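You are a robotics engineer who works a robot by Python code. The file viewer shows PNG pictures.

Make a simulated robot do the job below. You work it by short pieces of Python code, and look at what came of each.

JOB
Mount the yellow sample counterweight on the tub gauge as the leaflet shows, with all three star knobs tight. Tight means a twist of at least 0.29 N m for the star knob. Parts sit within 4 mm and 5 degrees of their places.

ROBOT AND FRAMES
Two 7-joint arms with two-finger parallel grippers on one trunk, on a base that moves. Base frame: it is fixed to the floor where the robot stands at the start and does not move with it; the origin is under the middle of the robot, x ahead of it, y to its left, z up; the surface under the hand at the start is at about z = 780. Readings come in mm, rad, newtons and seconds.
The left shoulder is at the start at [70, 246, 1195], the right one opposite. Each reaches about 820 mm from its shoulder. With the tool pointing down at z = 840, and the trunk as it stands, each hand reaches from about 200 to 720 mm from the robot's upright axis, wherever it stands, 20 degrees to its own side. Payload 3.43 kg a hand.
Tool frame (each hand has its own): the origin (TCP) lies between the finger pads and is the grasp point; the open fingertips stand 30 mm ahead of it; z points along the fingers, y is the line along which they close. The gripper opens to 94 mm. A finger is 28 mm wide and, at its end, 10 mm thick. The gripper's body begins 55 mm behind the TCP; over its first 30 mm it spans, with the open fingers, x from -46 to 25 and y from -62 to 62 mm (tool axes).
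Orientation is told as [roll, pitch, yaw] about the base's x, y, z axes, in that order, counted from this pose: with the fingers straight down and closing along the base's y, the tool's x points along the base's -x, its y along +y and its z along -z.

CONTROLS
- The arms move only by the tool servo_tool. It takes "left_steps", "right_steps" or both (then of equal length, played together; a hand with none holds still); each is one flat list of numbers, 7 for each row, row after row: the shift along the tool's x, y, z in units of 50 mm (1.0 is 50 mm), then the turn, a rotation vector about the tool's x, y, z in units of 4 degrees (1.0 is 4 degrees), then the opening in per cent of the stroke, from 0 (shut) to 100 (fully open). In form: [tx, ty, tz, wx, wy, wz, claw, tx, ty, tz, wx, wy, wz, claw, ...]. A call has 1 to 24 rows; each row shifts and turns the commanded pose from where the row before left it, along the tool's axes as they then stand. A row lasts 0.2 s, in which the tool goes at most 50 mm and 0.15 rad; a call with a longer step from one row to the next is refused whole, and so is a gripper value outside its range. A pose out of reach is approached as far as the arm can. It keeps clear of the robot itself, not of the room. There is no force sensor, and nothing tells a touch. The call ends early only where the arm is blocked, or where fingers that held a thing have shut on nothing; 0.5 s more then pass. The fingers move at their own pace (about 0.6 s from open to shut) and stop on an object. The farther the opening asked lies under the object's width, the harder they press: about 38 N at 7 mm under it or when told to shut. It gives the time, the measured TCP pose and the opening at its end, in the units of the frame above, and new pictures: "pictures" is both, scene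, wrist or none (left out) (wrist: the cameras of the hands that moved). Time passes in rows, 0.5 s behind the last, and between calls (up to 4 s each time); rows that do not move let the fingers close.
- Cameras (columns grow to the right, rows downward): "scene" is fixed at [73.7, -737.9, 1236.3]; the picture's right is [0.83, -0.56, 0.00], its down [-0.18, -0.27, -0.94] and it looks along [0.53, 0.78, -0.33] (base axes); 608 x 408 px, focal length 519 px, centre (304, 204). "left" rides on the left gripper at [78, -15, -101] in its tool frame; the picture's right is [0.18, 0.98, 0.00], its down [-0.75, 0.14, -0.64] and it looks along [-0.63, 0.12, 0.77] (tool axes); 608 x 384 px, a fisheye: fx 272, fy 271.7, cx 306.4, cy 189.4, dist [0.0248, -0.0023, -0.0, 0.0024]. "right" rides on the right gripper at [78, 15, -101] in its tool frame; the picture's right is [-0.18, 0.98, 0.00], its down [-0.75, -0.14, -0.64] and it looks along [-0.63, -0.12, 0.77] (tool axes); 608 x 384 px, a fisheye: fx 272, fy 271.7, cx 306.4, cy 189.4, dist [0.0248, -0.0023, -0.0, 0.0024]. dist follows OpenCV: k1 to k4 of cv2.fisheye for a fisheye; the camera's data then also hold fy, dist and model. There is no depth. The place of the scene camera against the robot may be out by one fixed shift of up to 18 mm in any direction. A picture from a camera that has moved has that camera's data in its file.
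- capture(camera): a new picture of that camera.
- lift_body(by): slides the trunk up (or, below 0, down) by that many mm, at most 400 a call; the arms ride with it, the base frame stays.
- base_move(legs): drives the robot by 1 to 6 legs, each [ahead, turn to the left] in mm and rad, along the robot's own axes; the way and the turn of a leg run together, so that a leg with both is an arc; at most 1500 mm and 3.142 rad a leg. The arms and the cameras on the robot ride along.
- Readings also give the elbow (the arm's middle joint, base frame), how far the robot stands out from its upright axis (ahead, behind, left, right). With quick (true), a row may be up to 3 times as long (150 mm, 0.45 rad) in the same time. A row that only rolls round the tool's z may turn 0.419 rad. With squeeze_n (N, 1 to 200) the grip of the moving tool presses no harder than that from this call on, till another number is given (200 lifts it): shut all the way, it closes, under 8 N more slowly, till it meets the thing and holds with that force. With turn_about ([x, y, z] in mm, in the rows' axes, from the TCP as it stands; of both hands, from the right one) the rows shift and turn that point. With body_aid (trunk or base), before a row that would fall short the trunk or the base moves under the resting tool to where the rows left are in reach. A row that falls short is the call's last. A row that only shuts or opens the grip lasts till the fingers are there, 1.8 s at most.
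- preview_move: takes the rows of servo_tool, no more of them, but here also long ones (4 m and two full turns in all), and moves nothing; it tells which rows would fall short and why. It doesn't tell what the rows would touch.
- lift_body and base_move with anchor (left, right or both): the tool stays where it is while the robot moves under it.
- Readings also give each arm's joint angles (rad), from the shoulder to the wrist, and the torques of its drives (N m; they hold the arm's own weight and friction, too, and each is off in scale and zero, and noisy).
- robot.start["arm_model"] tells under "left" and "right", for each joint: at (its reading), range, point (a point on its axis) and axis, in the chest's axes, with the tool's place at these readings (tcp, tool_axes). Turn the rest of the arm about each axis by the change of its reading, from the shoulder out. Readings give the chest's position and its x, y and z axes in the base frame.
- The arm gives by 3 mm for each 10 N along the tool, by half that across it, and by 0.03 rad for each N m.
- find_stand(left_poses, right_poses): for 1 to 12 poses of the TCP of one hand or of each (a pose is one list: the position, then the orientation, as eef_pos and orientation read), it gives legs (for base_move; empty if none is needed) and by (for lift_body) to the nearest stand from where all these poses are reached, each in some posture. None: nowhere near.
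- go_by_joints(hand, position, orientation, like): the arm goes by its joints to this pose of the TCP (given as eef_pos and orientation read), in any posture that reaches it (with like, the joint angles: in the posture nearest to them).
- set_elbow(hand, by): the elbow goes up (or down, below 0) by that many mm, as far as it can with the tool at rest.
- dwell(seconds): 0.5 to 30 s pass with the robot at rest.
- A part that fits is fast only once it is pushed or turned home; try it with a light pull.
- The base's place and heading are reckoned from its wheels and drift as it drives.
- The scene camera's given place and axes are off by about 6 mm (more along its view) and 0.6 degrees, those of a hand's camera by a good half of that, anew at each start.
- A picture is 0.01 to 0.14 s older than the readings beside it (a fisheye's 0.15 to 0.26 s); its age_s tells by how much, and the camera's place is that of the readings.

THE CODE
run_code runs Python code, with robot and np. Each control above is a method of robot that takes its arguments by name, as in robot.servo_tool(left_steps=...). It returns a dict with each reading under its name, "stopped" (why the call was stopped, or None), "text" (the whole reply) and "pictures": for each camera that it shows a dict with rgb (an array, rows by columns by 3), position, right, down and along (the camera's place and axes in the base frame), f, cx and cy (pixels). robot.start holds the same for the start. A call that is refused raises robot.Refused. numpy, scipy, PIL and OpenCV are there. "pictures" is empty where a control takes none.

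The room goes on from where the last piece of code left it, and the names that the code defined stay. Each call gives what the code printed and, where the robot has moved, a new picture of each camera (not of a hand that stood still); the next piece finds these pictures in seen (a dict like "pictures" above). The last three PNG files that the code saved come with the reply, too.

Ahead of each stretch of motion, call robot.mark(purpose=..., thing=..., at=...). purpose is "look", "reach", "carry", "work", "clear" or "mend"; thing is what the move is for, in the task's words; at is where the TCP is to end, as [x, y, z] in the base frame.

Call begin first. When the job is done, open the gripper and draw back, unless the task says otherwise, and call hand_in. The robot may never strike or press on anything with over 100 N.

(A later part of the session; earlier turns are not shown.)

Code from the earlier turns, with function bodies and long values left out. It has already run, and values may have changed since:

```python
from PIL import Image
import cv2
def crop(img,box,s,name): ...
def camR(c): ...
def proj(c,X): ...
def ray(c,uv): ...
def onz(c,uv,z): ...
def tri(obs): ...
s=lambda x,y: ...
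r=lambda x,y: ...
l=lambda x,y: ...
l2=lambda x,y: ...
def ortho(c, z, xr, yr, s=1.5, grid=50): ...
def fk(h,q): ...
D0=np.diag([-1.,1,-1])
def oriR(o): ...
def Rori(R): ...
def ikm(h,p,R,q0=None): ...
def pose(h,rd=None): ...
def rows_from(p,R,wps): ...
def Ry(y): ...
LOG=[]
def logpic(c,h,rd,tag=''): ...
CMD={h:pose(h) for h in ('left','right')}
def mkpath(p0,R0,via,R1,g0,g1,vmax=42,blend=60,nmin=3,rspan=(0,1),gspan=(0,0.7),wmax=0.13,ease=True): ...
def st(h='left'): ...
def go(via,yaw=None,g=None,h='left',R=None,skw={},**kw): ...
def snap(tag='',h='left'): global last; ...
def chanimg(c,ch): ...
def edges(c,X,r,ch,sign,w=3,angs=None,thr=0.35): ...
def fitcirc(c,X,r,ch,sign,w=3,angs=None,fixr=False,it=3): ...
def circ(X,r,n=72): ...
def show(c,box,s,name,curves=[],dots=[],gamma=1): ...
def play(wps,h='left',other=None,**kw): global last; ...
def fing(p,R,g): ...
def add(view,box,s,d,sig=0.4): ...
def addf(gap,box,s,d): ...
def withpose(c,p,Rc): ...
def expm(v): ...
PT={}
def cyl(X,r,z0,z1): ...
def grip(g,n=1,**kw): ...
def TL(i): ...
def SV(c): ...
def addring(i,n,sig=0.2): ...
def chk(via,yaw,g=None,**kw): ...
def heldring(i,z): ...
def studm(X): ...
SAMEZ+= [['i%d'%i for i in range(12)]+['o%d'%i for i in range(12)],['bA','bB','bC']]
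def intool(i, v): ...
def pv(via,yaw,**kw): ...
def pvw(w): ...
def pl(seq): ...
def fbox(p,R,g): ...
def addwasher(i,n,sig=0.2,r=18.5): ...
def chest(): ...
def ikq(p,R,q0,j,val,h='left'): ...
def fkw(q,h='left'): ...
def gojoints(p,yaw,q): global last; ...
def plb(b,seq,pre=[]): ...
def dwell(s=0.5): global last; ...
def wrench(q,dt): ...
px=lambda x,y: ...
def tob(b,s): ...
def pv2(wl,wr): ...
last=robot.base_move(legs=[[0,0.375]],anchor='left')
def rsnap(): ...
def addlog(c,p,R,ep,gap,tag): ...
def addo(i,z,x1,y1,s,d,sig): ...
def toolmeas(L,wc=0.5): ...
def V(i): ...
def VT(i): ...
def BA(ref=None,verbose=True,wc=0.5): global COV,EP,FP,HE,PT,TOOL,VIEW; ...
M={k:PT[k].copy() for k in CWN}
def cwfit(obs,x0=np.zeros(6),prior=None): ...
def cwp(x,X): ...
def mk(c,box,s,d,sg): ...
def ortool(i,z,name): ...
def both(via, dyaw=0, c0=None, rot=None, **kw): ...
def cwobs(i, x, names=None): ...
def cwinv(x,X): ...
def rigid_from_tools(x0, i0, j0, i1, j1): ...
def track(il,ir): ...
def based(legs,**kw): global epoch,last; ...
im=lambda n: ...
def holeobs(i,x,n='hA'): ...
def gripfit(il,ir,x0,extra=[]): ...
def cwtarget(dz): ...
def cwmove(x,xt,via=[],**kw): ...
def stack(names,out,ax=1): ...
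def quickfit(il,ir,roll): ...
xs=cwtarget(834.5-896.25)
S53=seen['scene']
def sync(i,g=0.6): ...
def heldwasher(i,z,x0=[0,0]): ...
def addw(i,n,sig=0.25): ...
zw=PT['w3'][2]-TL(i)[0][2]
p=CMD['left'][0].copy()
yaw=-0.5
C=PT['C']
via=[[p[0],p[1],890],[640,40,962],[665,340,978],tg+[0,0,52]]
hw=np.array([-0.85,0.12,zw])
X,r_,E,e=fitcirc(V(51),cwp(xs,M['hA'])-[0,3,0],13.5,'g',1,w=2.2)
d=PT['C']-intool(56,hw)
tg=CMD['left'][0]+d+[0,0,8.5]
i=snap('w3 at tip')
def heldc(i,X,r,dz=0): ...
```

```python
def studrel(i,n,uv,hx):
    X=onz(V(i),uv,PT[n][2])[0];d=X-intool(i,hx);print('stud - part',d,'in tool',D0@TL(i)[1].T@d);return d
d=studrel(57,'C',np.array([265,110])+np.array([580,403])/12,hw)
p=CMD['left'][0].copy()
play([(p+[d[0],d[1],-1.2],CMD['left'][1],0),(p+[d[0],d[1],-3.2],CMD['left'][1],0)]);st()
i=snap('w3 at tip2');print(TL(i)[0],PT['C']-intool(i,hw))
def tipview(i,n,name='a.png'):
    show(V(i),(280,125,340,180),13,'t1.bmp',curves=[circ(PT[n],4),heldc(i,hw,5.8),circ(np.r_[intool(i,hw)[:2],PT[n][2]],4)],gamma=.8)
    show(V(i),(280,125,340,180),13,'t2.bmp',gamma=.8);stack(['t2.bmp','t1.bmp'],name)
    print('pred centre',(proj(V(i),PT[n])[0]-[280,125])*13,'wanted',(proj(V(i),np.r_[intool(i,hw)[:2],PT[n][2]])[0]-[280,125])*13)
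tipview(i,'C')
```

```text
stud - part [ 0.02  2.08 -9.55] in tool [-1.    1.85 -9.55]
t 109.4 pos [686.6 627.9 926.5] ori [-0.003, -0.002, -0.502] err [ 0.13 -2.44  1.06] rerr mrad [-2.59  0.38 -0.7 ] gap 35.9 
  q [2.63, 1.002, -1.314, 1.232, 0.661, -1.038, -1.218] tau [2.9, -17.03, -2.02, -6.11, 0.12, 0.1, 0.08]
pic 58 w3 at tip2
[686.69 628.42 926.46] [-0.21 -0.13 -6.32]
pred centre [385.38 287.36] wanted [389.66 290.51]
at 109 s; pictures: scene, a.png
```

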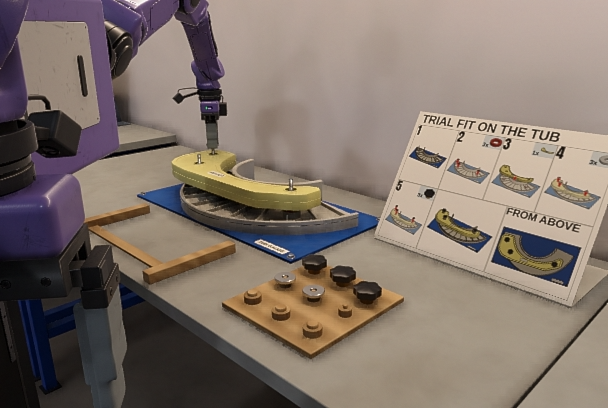

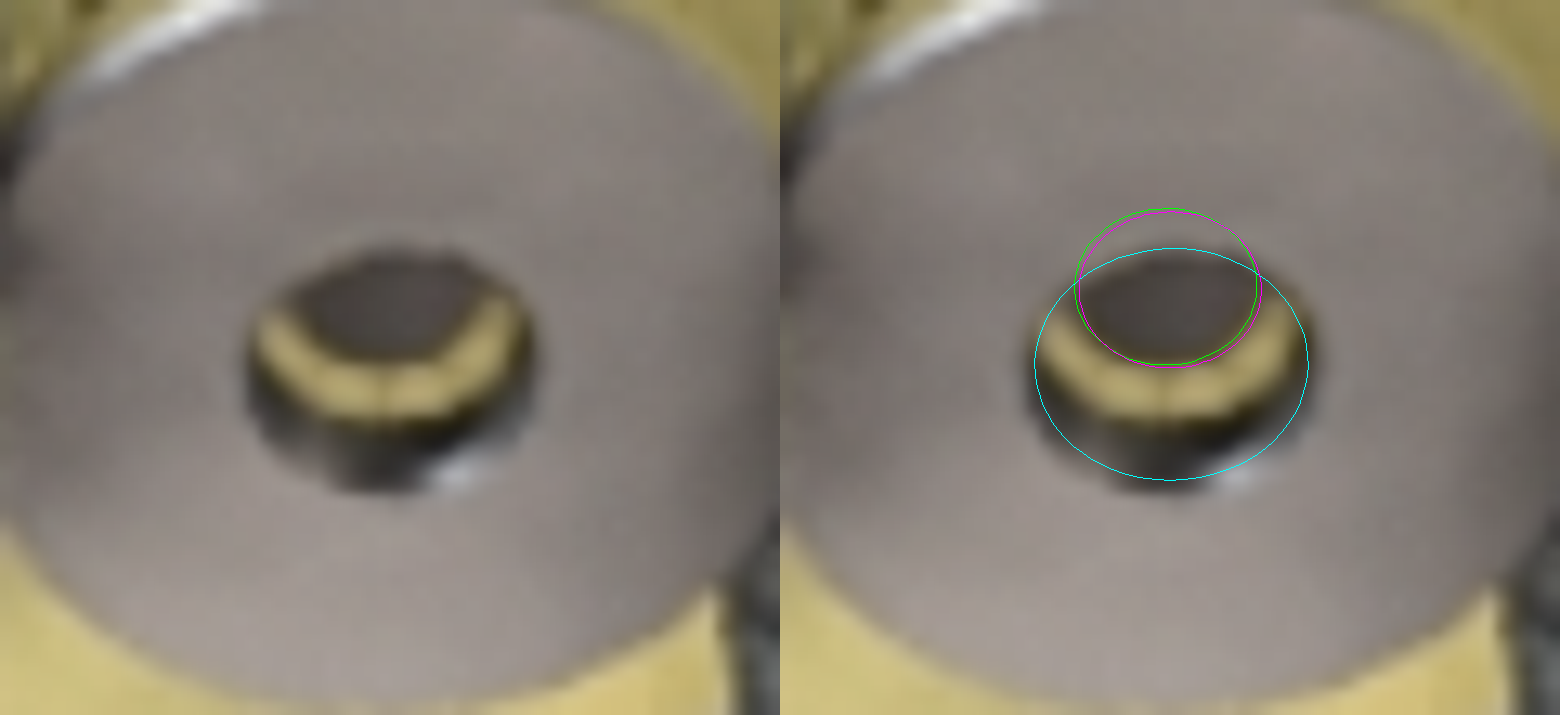

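```python
p=CMD['left'][0].copy();z0=TL(58)[0][2]
go([p+[0,0,905.3-z0]],vmax=6)
i=snap('w3 down on C');print(TL(i)[0])
show(V(i),(250,100,370,210),8,'a.png',curves=[circ(PT['C'],4),heldc(i,hw,19)],gamma=.8)
```

```text
t 110.8 pos [685.3 627.3 906.2] ori [-0.003, -0.002, -0.502] err [-1.17 -3.04  1.92] rerr mrad [-2.59  0.38 -0.7 ] gap 35.9 
  q [2.604, 1.045, -1.276, 1.213, 0.639, -1.0, -1.223] tau [2.41, -16.65, -1.79, -5.99, 0.12, 0.22, 0.11]
pic 59 w3 down on C
[685.65 627.44 906.24]
at 111 s; pictures: scene, left, a.png
```

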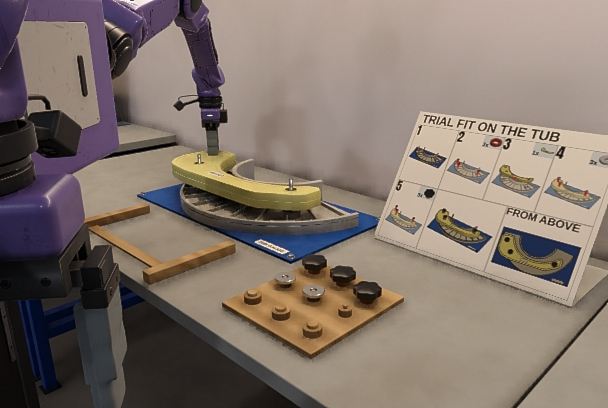

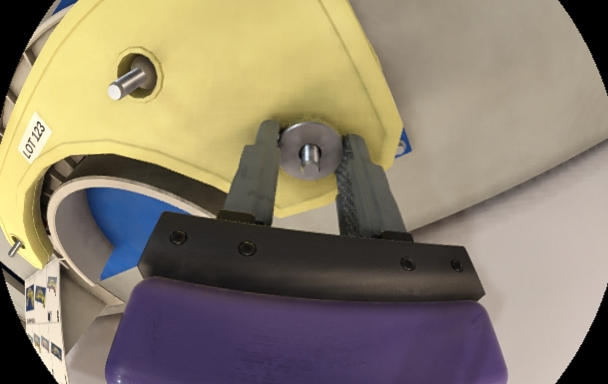

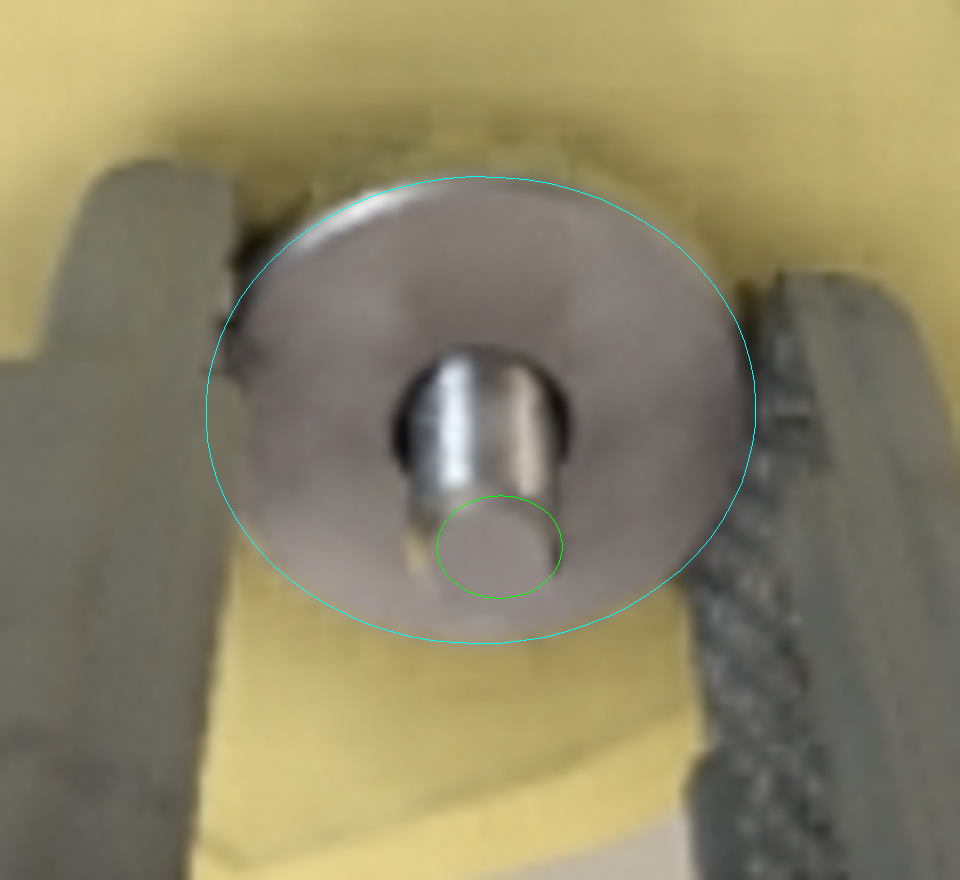

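```python
def release(thing,g=56):
    p=CMD['left'][0];robot.mark(purpose='clear',thing=thing,at=[p[0],p[1],955]);grip(g);i=snap('released');sync(i,0.8);return i
def reachw(n,yaws,mids):
    p=CMD['left'][0].copy();W=PT[n];tg=np.array([W[0],W[1],W[2]+23.5])
    for yaw in yaws:
        w=mkpath(*CMD['left'],[[p[0],p[1],968]]+mids+[tg+[0,0,62],tg+[0,0,22]],Ry(yaw),56,56,vmax=49.5,rspan=(0.05,0.95),blend=35,wmax=0.145)+[(tg+[0,0,dz],Ry(yaw),56) for dz in (9,0)]
        t=pvw(w);print(yaw,len(w),t)
        if 'every' in t: break
    assert 'every' in t
    print([a[0].round() for a in w[:3]+w[-6:]])
    robot.mark(purpose='reach',thing='washer',at=list(tg))
    play(w);st()
    i=snap(n+' down');print(TL(i)[0],tg)
    X,X2,E=heldwasher(i,W[2]-TL(i)[0][2])
    show(V(i),(225,85,400,215),6,'b.png',dots=E,gamma=.7)
    return i,X
i=release('washer')
show(V(i),(240,90,380,210),7,'a.png',curves=[circ(PT['C'],4),circ(np.r_[PT['C'][:2],878],19)],gamma=.8)
i,X=reachw('w2',(-1.6,-1.9,-2.2),[[660,340,968],[630,50,935]])
```

```text
t 111.4 pos [685.4 627.2 906.2] ori [0.001, 0.0, -0.502] err [-1.07 -3.14  1.92] rerr mrad [ 1.88  0.21 -0.7 ] gap 52.0 
  q [2.604, 1.045, -1.274, 1.215, 0.639, -0.998, -1.225] tau [3.16, -16.52, -1.57, -6.08, 0.19, 0.02, 0.1]
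pic 60 released
-1.6 22 every row is in reach
[array([686., 628., 921.]), array([685., 623., 955.]), array([681., 579., 968.]), array([553., -64., 904.]), array([ 528., -102.,  889.]), array([ 521., -112.,  863.]), array([ 521., -112.,  851.]), array([ 521., -112.,  838.]), array([ 521., -112.,  829.])]
t 116.4 pos [ 521.4 -112.4  829.2] ori [-0.006, -0.002, -1.593] err [ 0.39 -0.72  0.16] rerr mrad [-1.85  6.05  6.99] gap 52.0 
  q [2.133, -0.276, 0.197, 1.723, 0.068, -0.449, -0.421] tau [14.74, 2.17, 0.8, -3.91, 0.28, 0.12, 0.07]
pic 61 w2 down
[ 521.33 -112.51  829.45] [ 521.01 -111.68  829.04]
washer 61 [ -0.83   0.15 -23.92] 6.16 0.08 [ -1.24   0.48 -23.92] 18.8 0.2
at 116 s; pictures: scene, left, a.png, b.png
```

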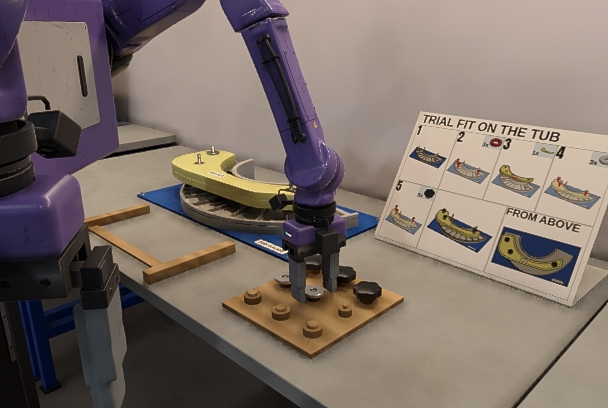

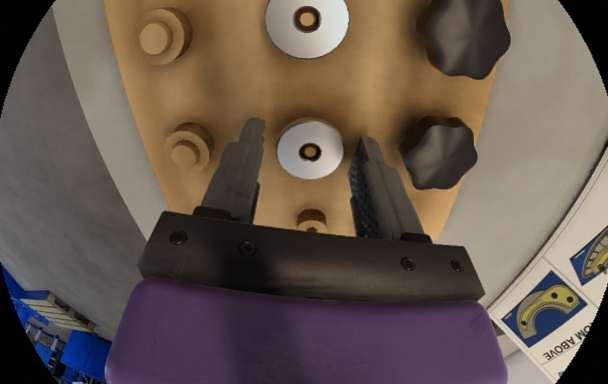

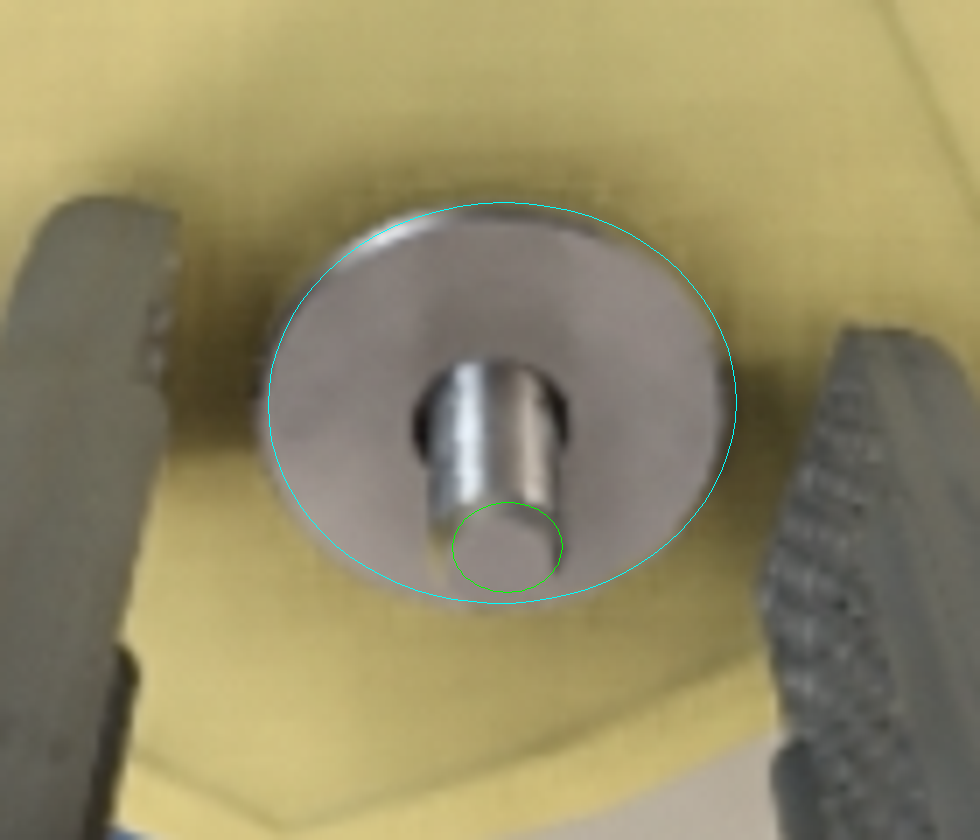

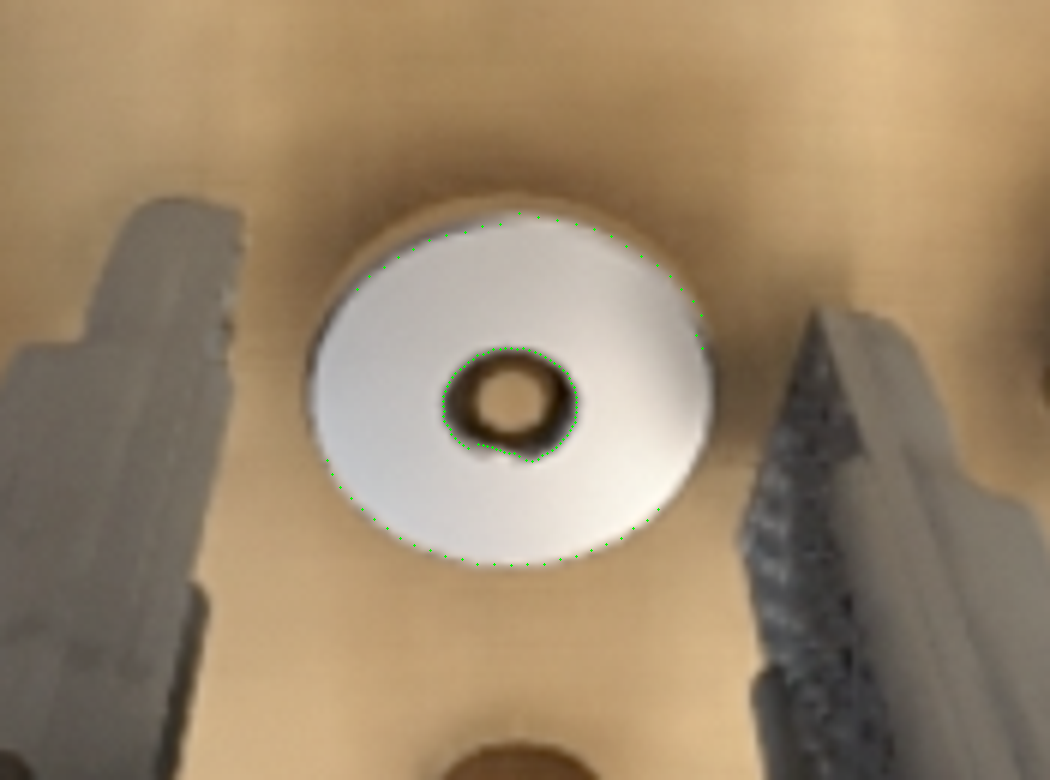

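```python
def carryw(n,stud,yaw,mids,X):
    global hw
    sync(len(LOG)-1,0.6)
    grip(0);i=snap(n+' gripped')
    zw=PT[n][2]-(TL(i)[0][2]+TL(i-1)[0][2])/2;X,X2,E=heldwasher(i,zw,X);hw=(X+X2)/2
    assert 33<last['left_finger_gap']<39
    p=CMD['left'][0].copy();tg=PT[stud]-Ry(yaw)@D0@hw
    w=mkpath(*CMD['left'],[[p[0],p[1],885]]+mids+[tg+[0,0,50],tg+[0,0,22]],Ry(yaw),0,0,vmax=49,rspan=(0.07,0.95),blend=30)+[(tg+[0,0,dz],Ry(yaw),0) for dz in (13,8)]
    t=pvw(w);print(len(w),t);assert 'every' in t
    robot.mark(purpose='carry',thing='washer',at=list(tg+[0,0,-14]))
    play(w);st()
    i=snap(n+' at tip');print(TL(i)[0],PT[stud]-intool(i,hw));tipview(i,stud);return i
i=carryw('w2','B',-0.5,[[630,50,955],[640,340,970]],X)
```

```text
t 117.2 pos [ 521.3 -112.9  828.9] ori [-0.004, -0.002, -1.596] err [ 0.1  -0.72 -0.38] rerr mrad [-1.26  2.5   1.83] gap 36.3 
  q [2.133, -0.278, 0.197, 1.721, 0.068, -0.449, -0.421] tau [15.51, 2.11, 0.9, -3.95, 0.21, 0.03, 0.21]
pic 62 w2 gripped
washer 62 [ -0.95   0.11 -23.76] 6.16 0.07 [ -1.49   0.43 -23.76] 18.88 0.19
20 every row is in reach
t 121.8 pos [611.2 551.5 929.6] ori [-0.001, -0.001, -0.497] err [ 1.13 -0.45  0.97] rerr mrad [-1.36 -0.4   3.  ] gap 35.5 
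  q [2.67, 0.714, -1.368, 1.791, 0.768, -0.759, -1.501] tau [3.7, -14.0, -1.69, -4.87, 0.15, 0.05, 0.16]
pic 63 w2 at tip
[610.82 551.56 929.55] [-0.75  0.4  -8.92]
pred centre [396.97 234.49] wanted [393.37 250.69]
at 122 s; pictures: scene, left, a.png
```

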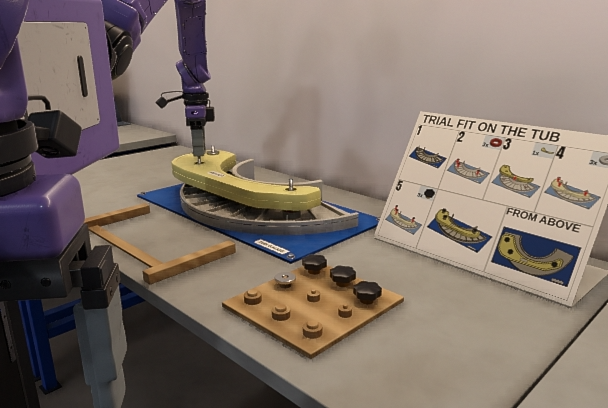

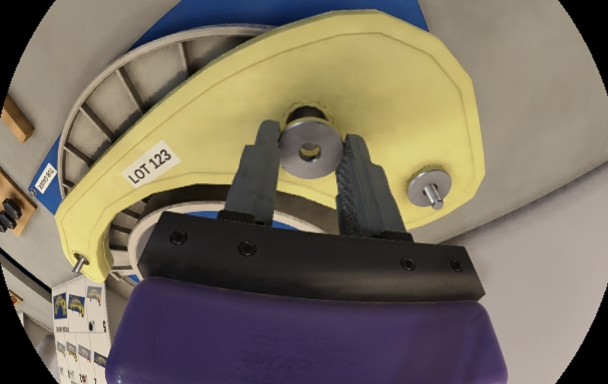

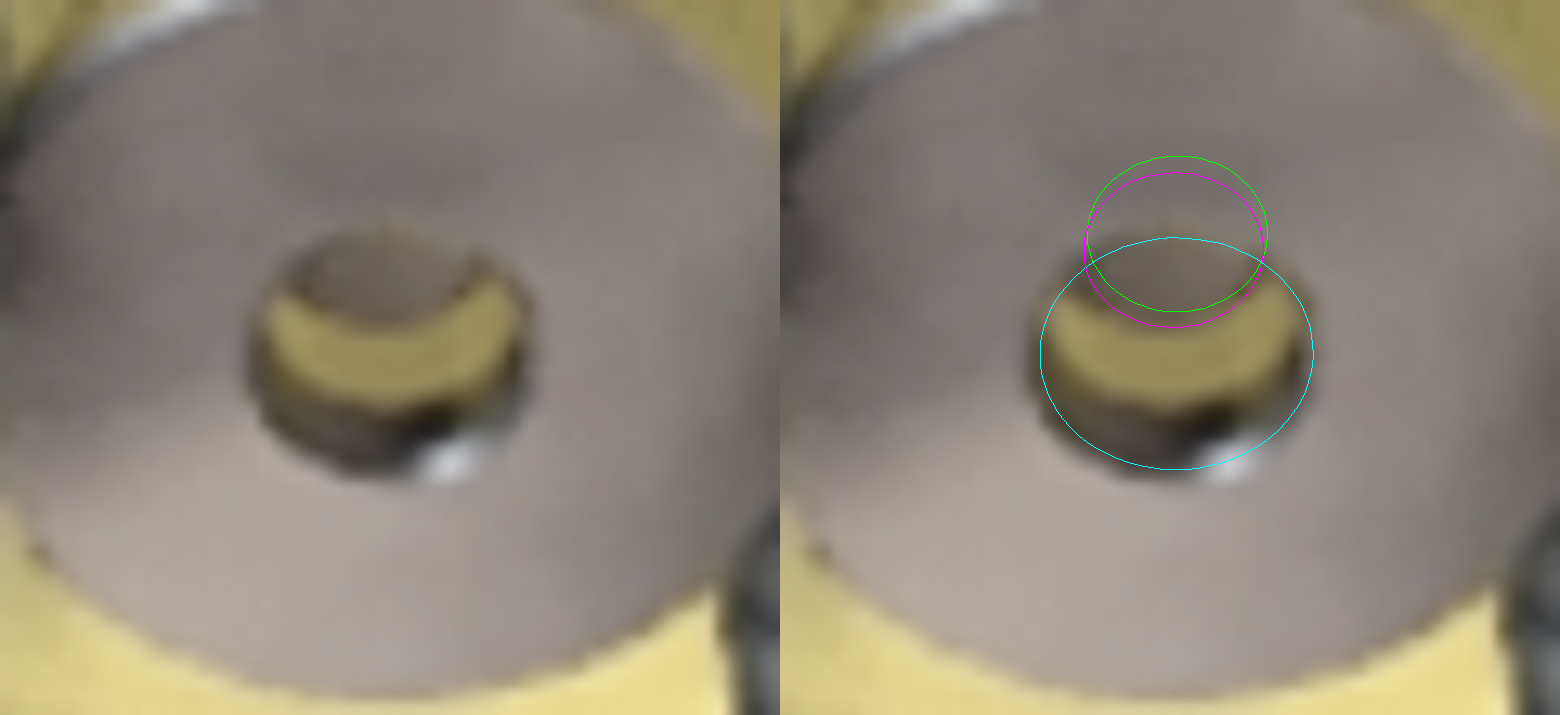

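```python
def downw(i,stud,d=[0,0]):
    p=CMD['left'][0].copy();z0=TL(i)[0][2]
    go([p+[d[0],d[1],-2.5],p+[d[0],d[1],904.8-z0]],vmax=6,blend=1)
    i=snap('washer down');print(TL(i)[0])
    assert TL(i)[0][2]<907.5
    i=release('washer')
    show(V(i),(240,90,380,210),7,'a.png',curves=[circ(PT[stud],4),circ(np.r_[PT[stud][:2],878],19)],gamma=.8)
downw(i,'B',[-0.2,-0.1])
i,X=reachw('w1',(-1.2,-1.6,-1.9,-2.2),[[640,340,965],[620,100,940]])
```

```text
t 123.8 pos [609.9 551.2 905.2] ori [0.0, -0.002, -0.498] err [ 0.03 -0.65  1.32] rerr mrad [-0.96 -1.76  2.  ] gap 35.5 
  q [2.658, 0.778, -1.337, 1.77, 0.757, -0.703, -1.522] tau [3.2, -13.04, -2.82, -3.8, 0.04, 0.35, 0.14]
pic 64 washer down
[610.24 551.47 905.33]
t 124.4 pos [611.2 551.8 906.1] ori [-0.001, -0.003, -0.499] err [ 1.33 -0.05  2.22] rerr mrad [-2.31 -2.15  1.  ] gap 52.8 
  q [2.658, 0.777, -1.337, 1.77, 0.756, -0.703, -1.522] tau [2.91, -13.06, -1.27, -3.6, 0.17, -0.02, 0.21]
pic 65 released
-1.2 19 every row is in reach
[array([611., 552., 921.]), array([611., 547., 955.]), array([617., 503., 967.]), array([543.,   2., 906.]), array([515., -34., 890.]), array([508., -43., 863.]), array([508., -43., 851.]), array([508., -43., 838.]), array([508., -43., 829.])]
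t 129.3 pos [508.2 -42.5 827.1] ori [-0.001, 0.001, -1.202] err [ 0.29  0.41 -1.97] rerr mrad [ 0.57  1.29 -2.  ] gap 52.7 
  q [2.222, -0.295, 0.134, 1.983, 0.38, -0.253, -0.45] tau [13.02, 2.37, 0.09, -2.52, 0.17, 0.13, 0.1]
pic 66 w1 down
[508.03 -42.56 827.31] [507.91 -42.91 829.07]
washer 66 [ -2.1    0.39 -21.74] 5.94 0.07 [ -1.96   0.47 -21.74] 18.04 0.1
at 129 s; pictures: scene, left, a.png, b.png
```

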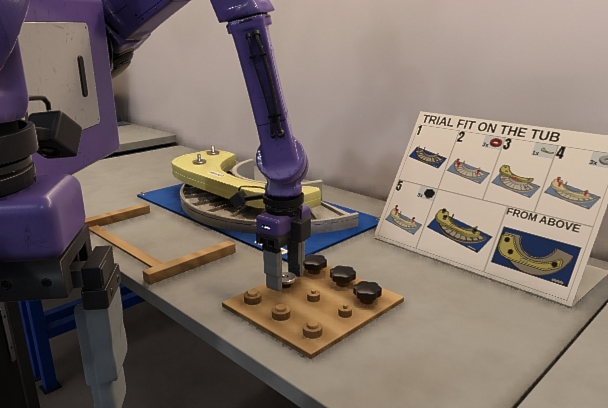

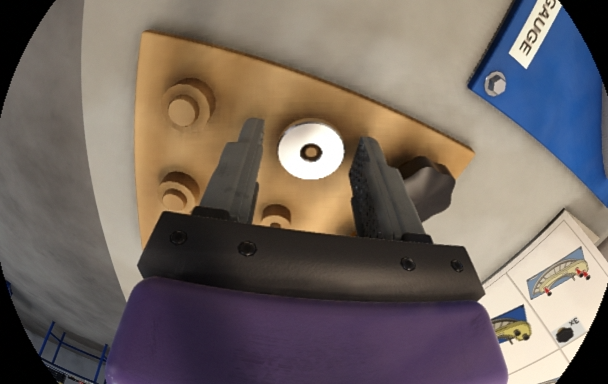

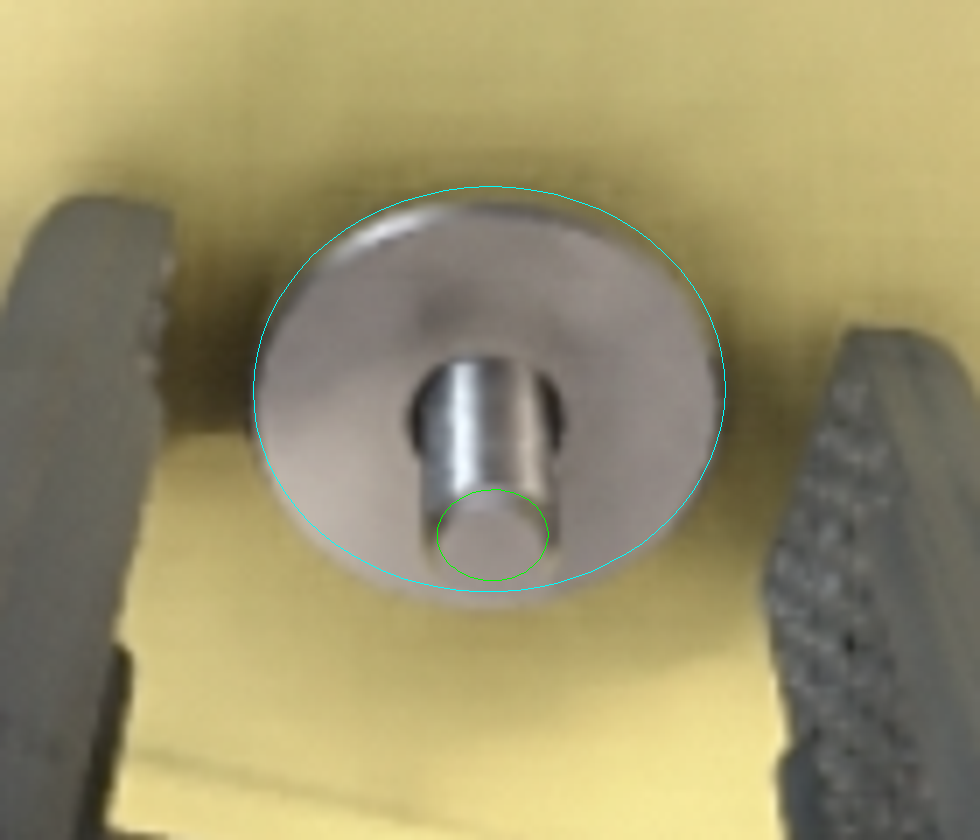

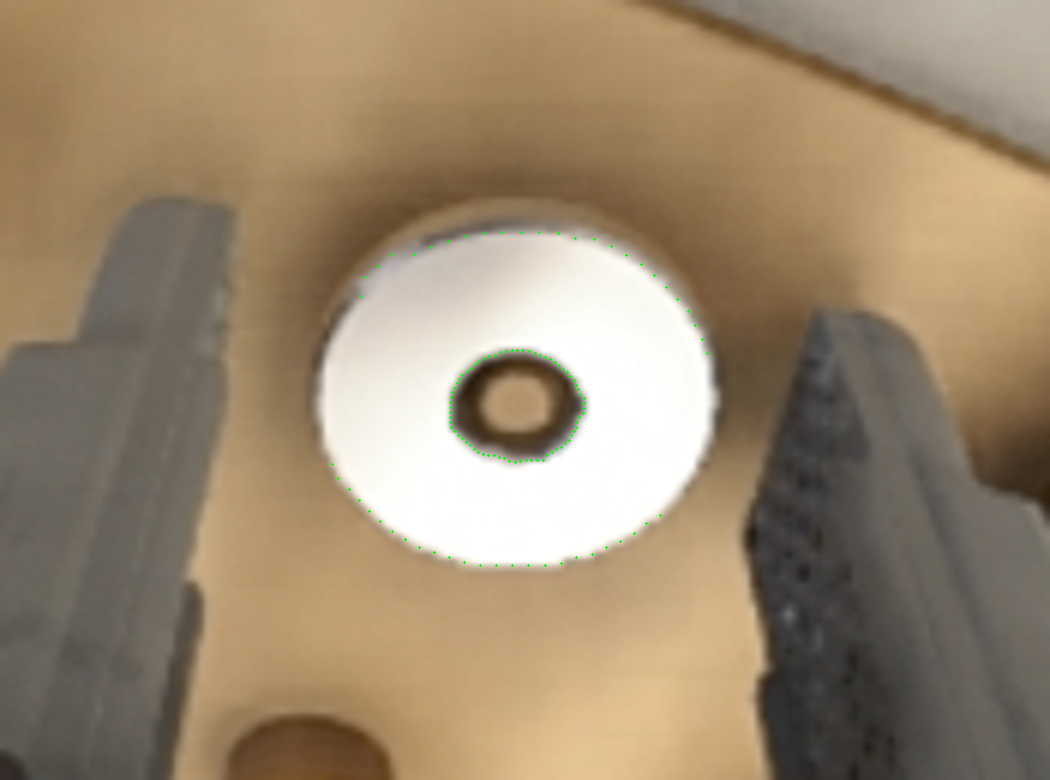

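```python
i=carryw('w1','A',-0.9,[[630,110,962]],X)
show(V(67),(120,0,580,200),3.4,'b.png',curves=[[PT[k]] for k in ('t1','t4','la','lb','w1')])
print(hw)
```

```text
t 129.9 pos [507.9 -42.6 827.1] ori [0.0, 0.001, -1.202] err [-0.08  0.1  -0.92] rerr mrad [ 0.54  0.17 -1.66] gap 36.4 
  q [2.222, -0.297, 0.136, 1.983, 0.38, -0.251, -0.449] tau [13.7, 1.76, 0.44, -2.73, 0.2, 0.06, 0.08]
pic 67 w1 gripped
washer 67 [  0.19   0.2  -21.74] 6.11 0.08 [  0.36   0.19 -21.74] 18.48 0.1
12 every row is in reach
t 132.7 pos [681.8 204.  927.2] ori [-0.002, 0.006, -0.899] err [ 0.4  -0.81  0.73] rerr mrad [3.45 5.3  1.01] gap 36.4 
  q [2.536, 0.304, -0.48, 2.016, 0.23, -0.538, -0.728] tau [11.08, -5.61, 0.53, -4.46, 0.18, 0.14, 0.15]
pic 68 w1 at tip
[681.87 204.84 926.87] [-0.36 -0.1  -8.4 ]
pred centre [378.77 304.92] wanted [385.9  308.93]
[  0.28   0.19 -21.74]
at 133 s; pictures: scene, left, a.png, b.png
```

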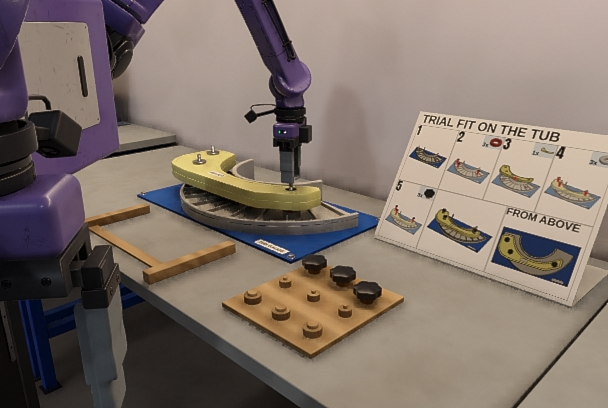

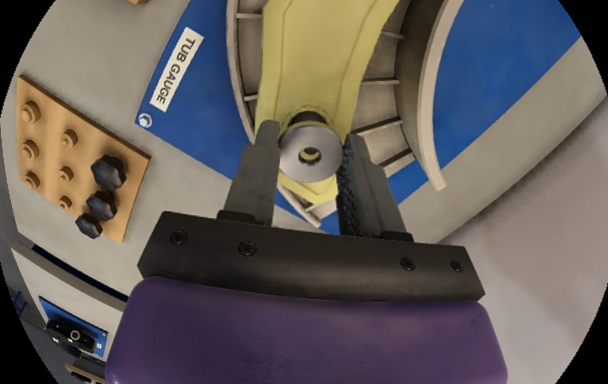

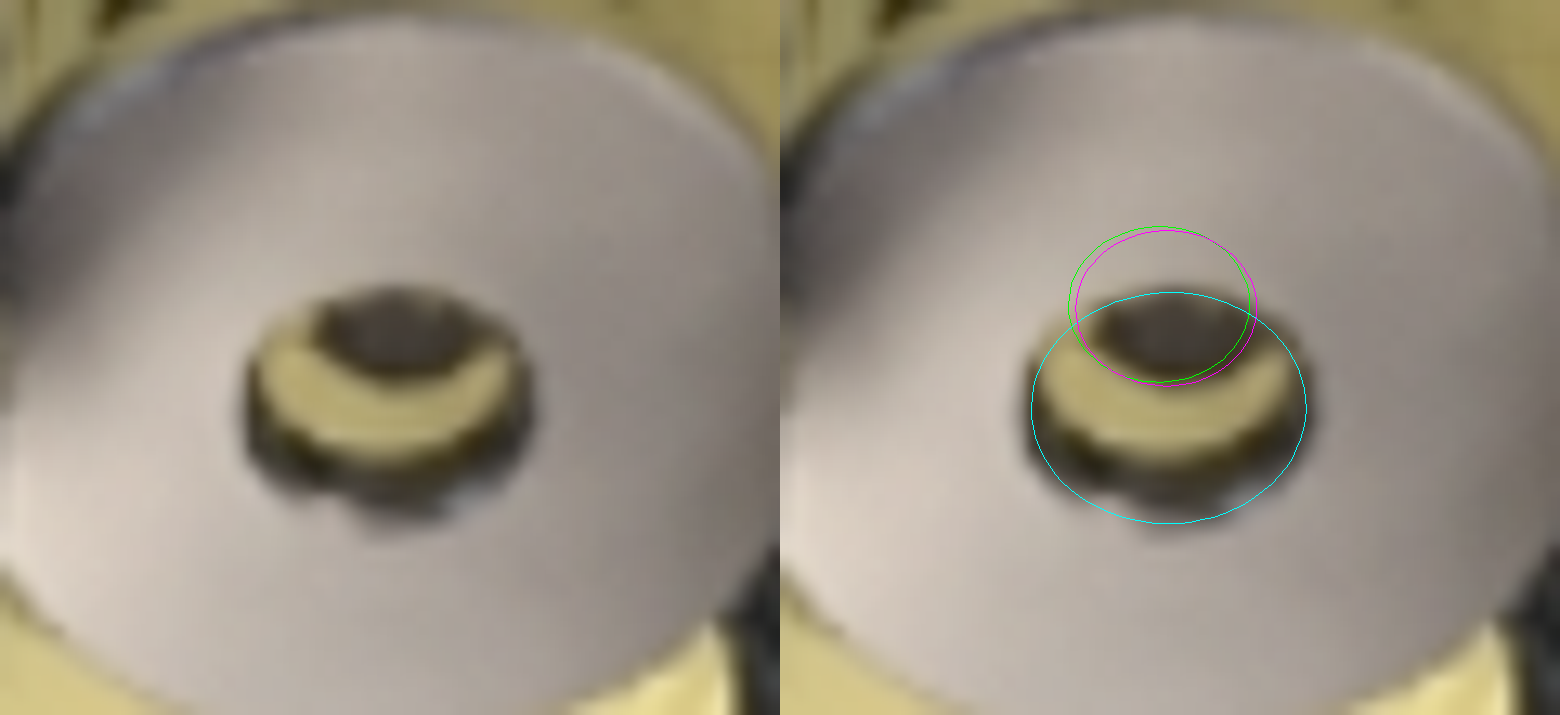

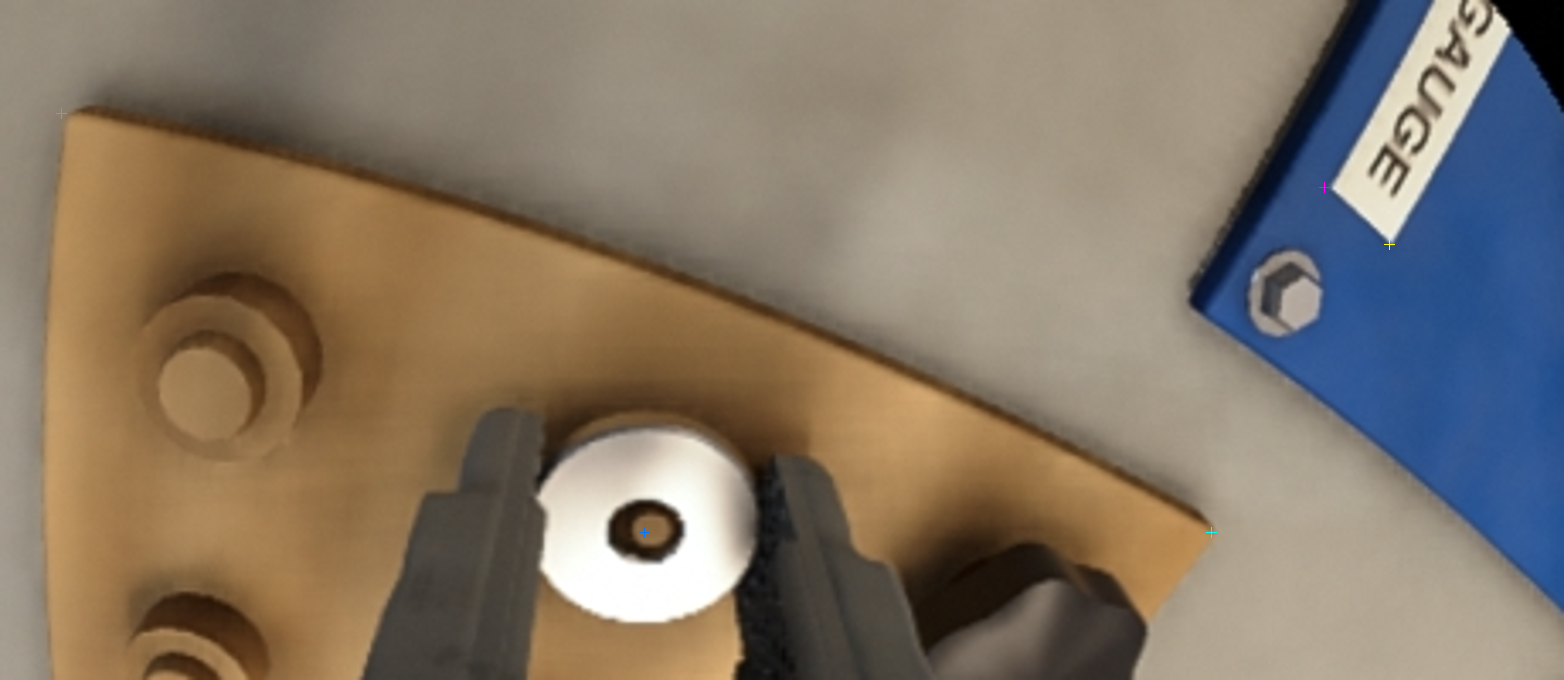

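```python
def snap(tag='',h='left'):
    prev=None
    for k in range(5):
        c=robot.capture(camera=h)['pictures'][h]
        g=cv2.GaussianBlur(np.asarray(c['rgb']).astype(np.float32).mean(2),(0,0),1)[:110,100:500]
        if prev is not None:
            sh=cv2.phaseCorrelate(prev,g)[0]
            if np.hypot(*sh)<0.08 and k>=2: break
        prev=g
    i=logpic(c,h,last,tag);print('pic',i,tag,k);return i
i=snap('w1 at tip b');print(TL(i)[0]);tipview(i,'A')
```

```text
pic 69 w1 at tip b 2
[681.87 204.84 926.87]
pred centre [378.77 304.92] wanted [385.9  308.93]
at 133 s; pictures: a.png
```

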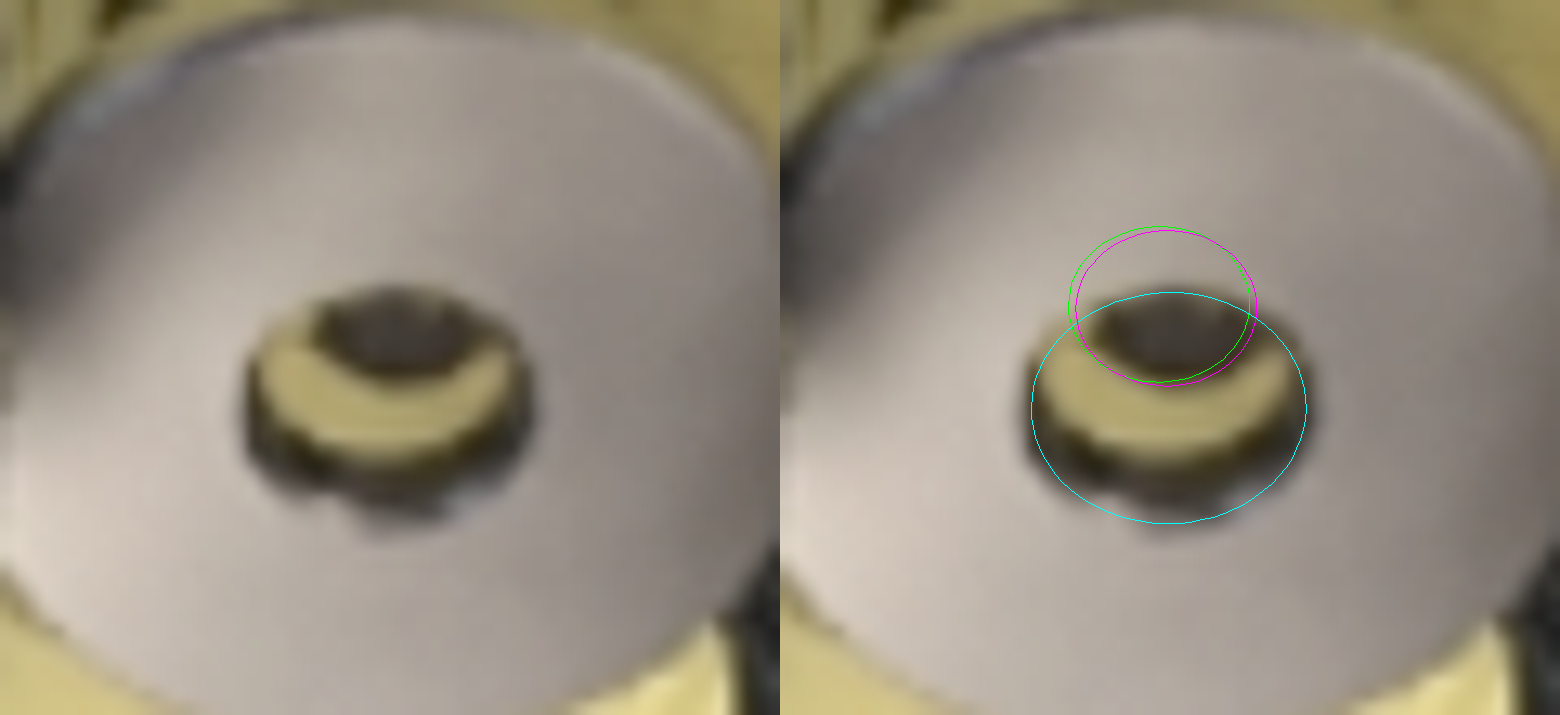

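```python
downw(69,'A',[0.55,0.25])
ims=[]
for i,n in [(53,'k2'),(53,'k3'),(55,'k3'),(62,'k1'),(62,'k2'),(2,'k1')]:
    K=PT[n];ims.append(ortho(V(i),K[2]-1,(K[0]-32,K[0]+32),(K[1]-32,K[1]+32),7,0)[:448,:448])
Image.fromarray((255*(np.vstack([np.hstack(ims[:3]),np.hstack(ims[3:])])/255.)**0.7).astype(np.uint8)).save('b.png')
K=PT['k1']
show(V(17),(510,105,585,190),11,'t1.bmp',curves=[circ(K,24),circ(K-[0,0,13],24),circ(np.r_[K[:2],787],12),circ(np.r_[K[:2],800],12)],gamma=.5)
K=PT['k3']
show(SV(S53),(345,270,395,315),18,'t2.bmp',curves=[circ(K,24),circ(K-[0,0,13],24),circ(np.r_[K[:2],787],12)],gamma=.5)
stack(['t1.bmp','t2.bmp'],'c.png')
```

```text
t 134.3 pos [681.2 204.4 905.4] ori [0.001, 0.001, -0.898] err [-0.75 -0.66  1.  ] rerr mrad [ 1.41 -0.16  2.  ] gap 36.4 
  q [2.475, 0.335, -0.457, 1.995, 0.218, -0.482, -0.744] tau [10.6, -5.02, 0.94, -3.35, 0.19, 0.07, 0.09]
pic 70 washer down 2
[681.11 205.   905.95]
t 134.8 pos [681.  204.2 905.4] ori [0.001, 0.001, -0.898] err [-0.95 -0.86  1.  ] rerr mrad [ 1.41 -0.16  2.  ] gap 52.1 
  q [2.475, 0.335, -0.457, 1.997, 0.216, -0.48, -0.744] tau [10.88, -5.39, 0.39, -3.72, 0.2, 0.06, 0.18]
pic 71 released 2
at 135 s; pictures: scene, left, a.png, b.png, c.png
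```

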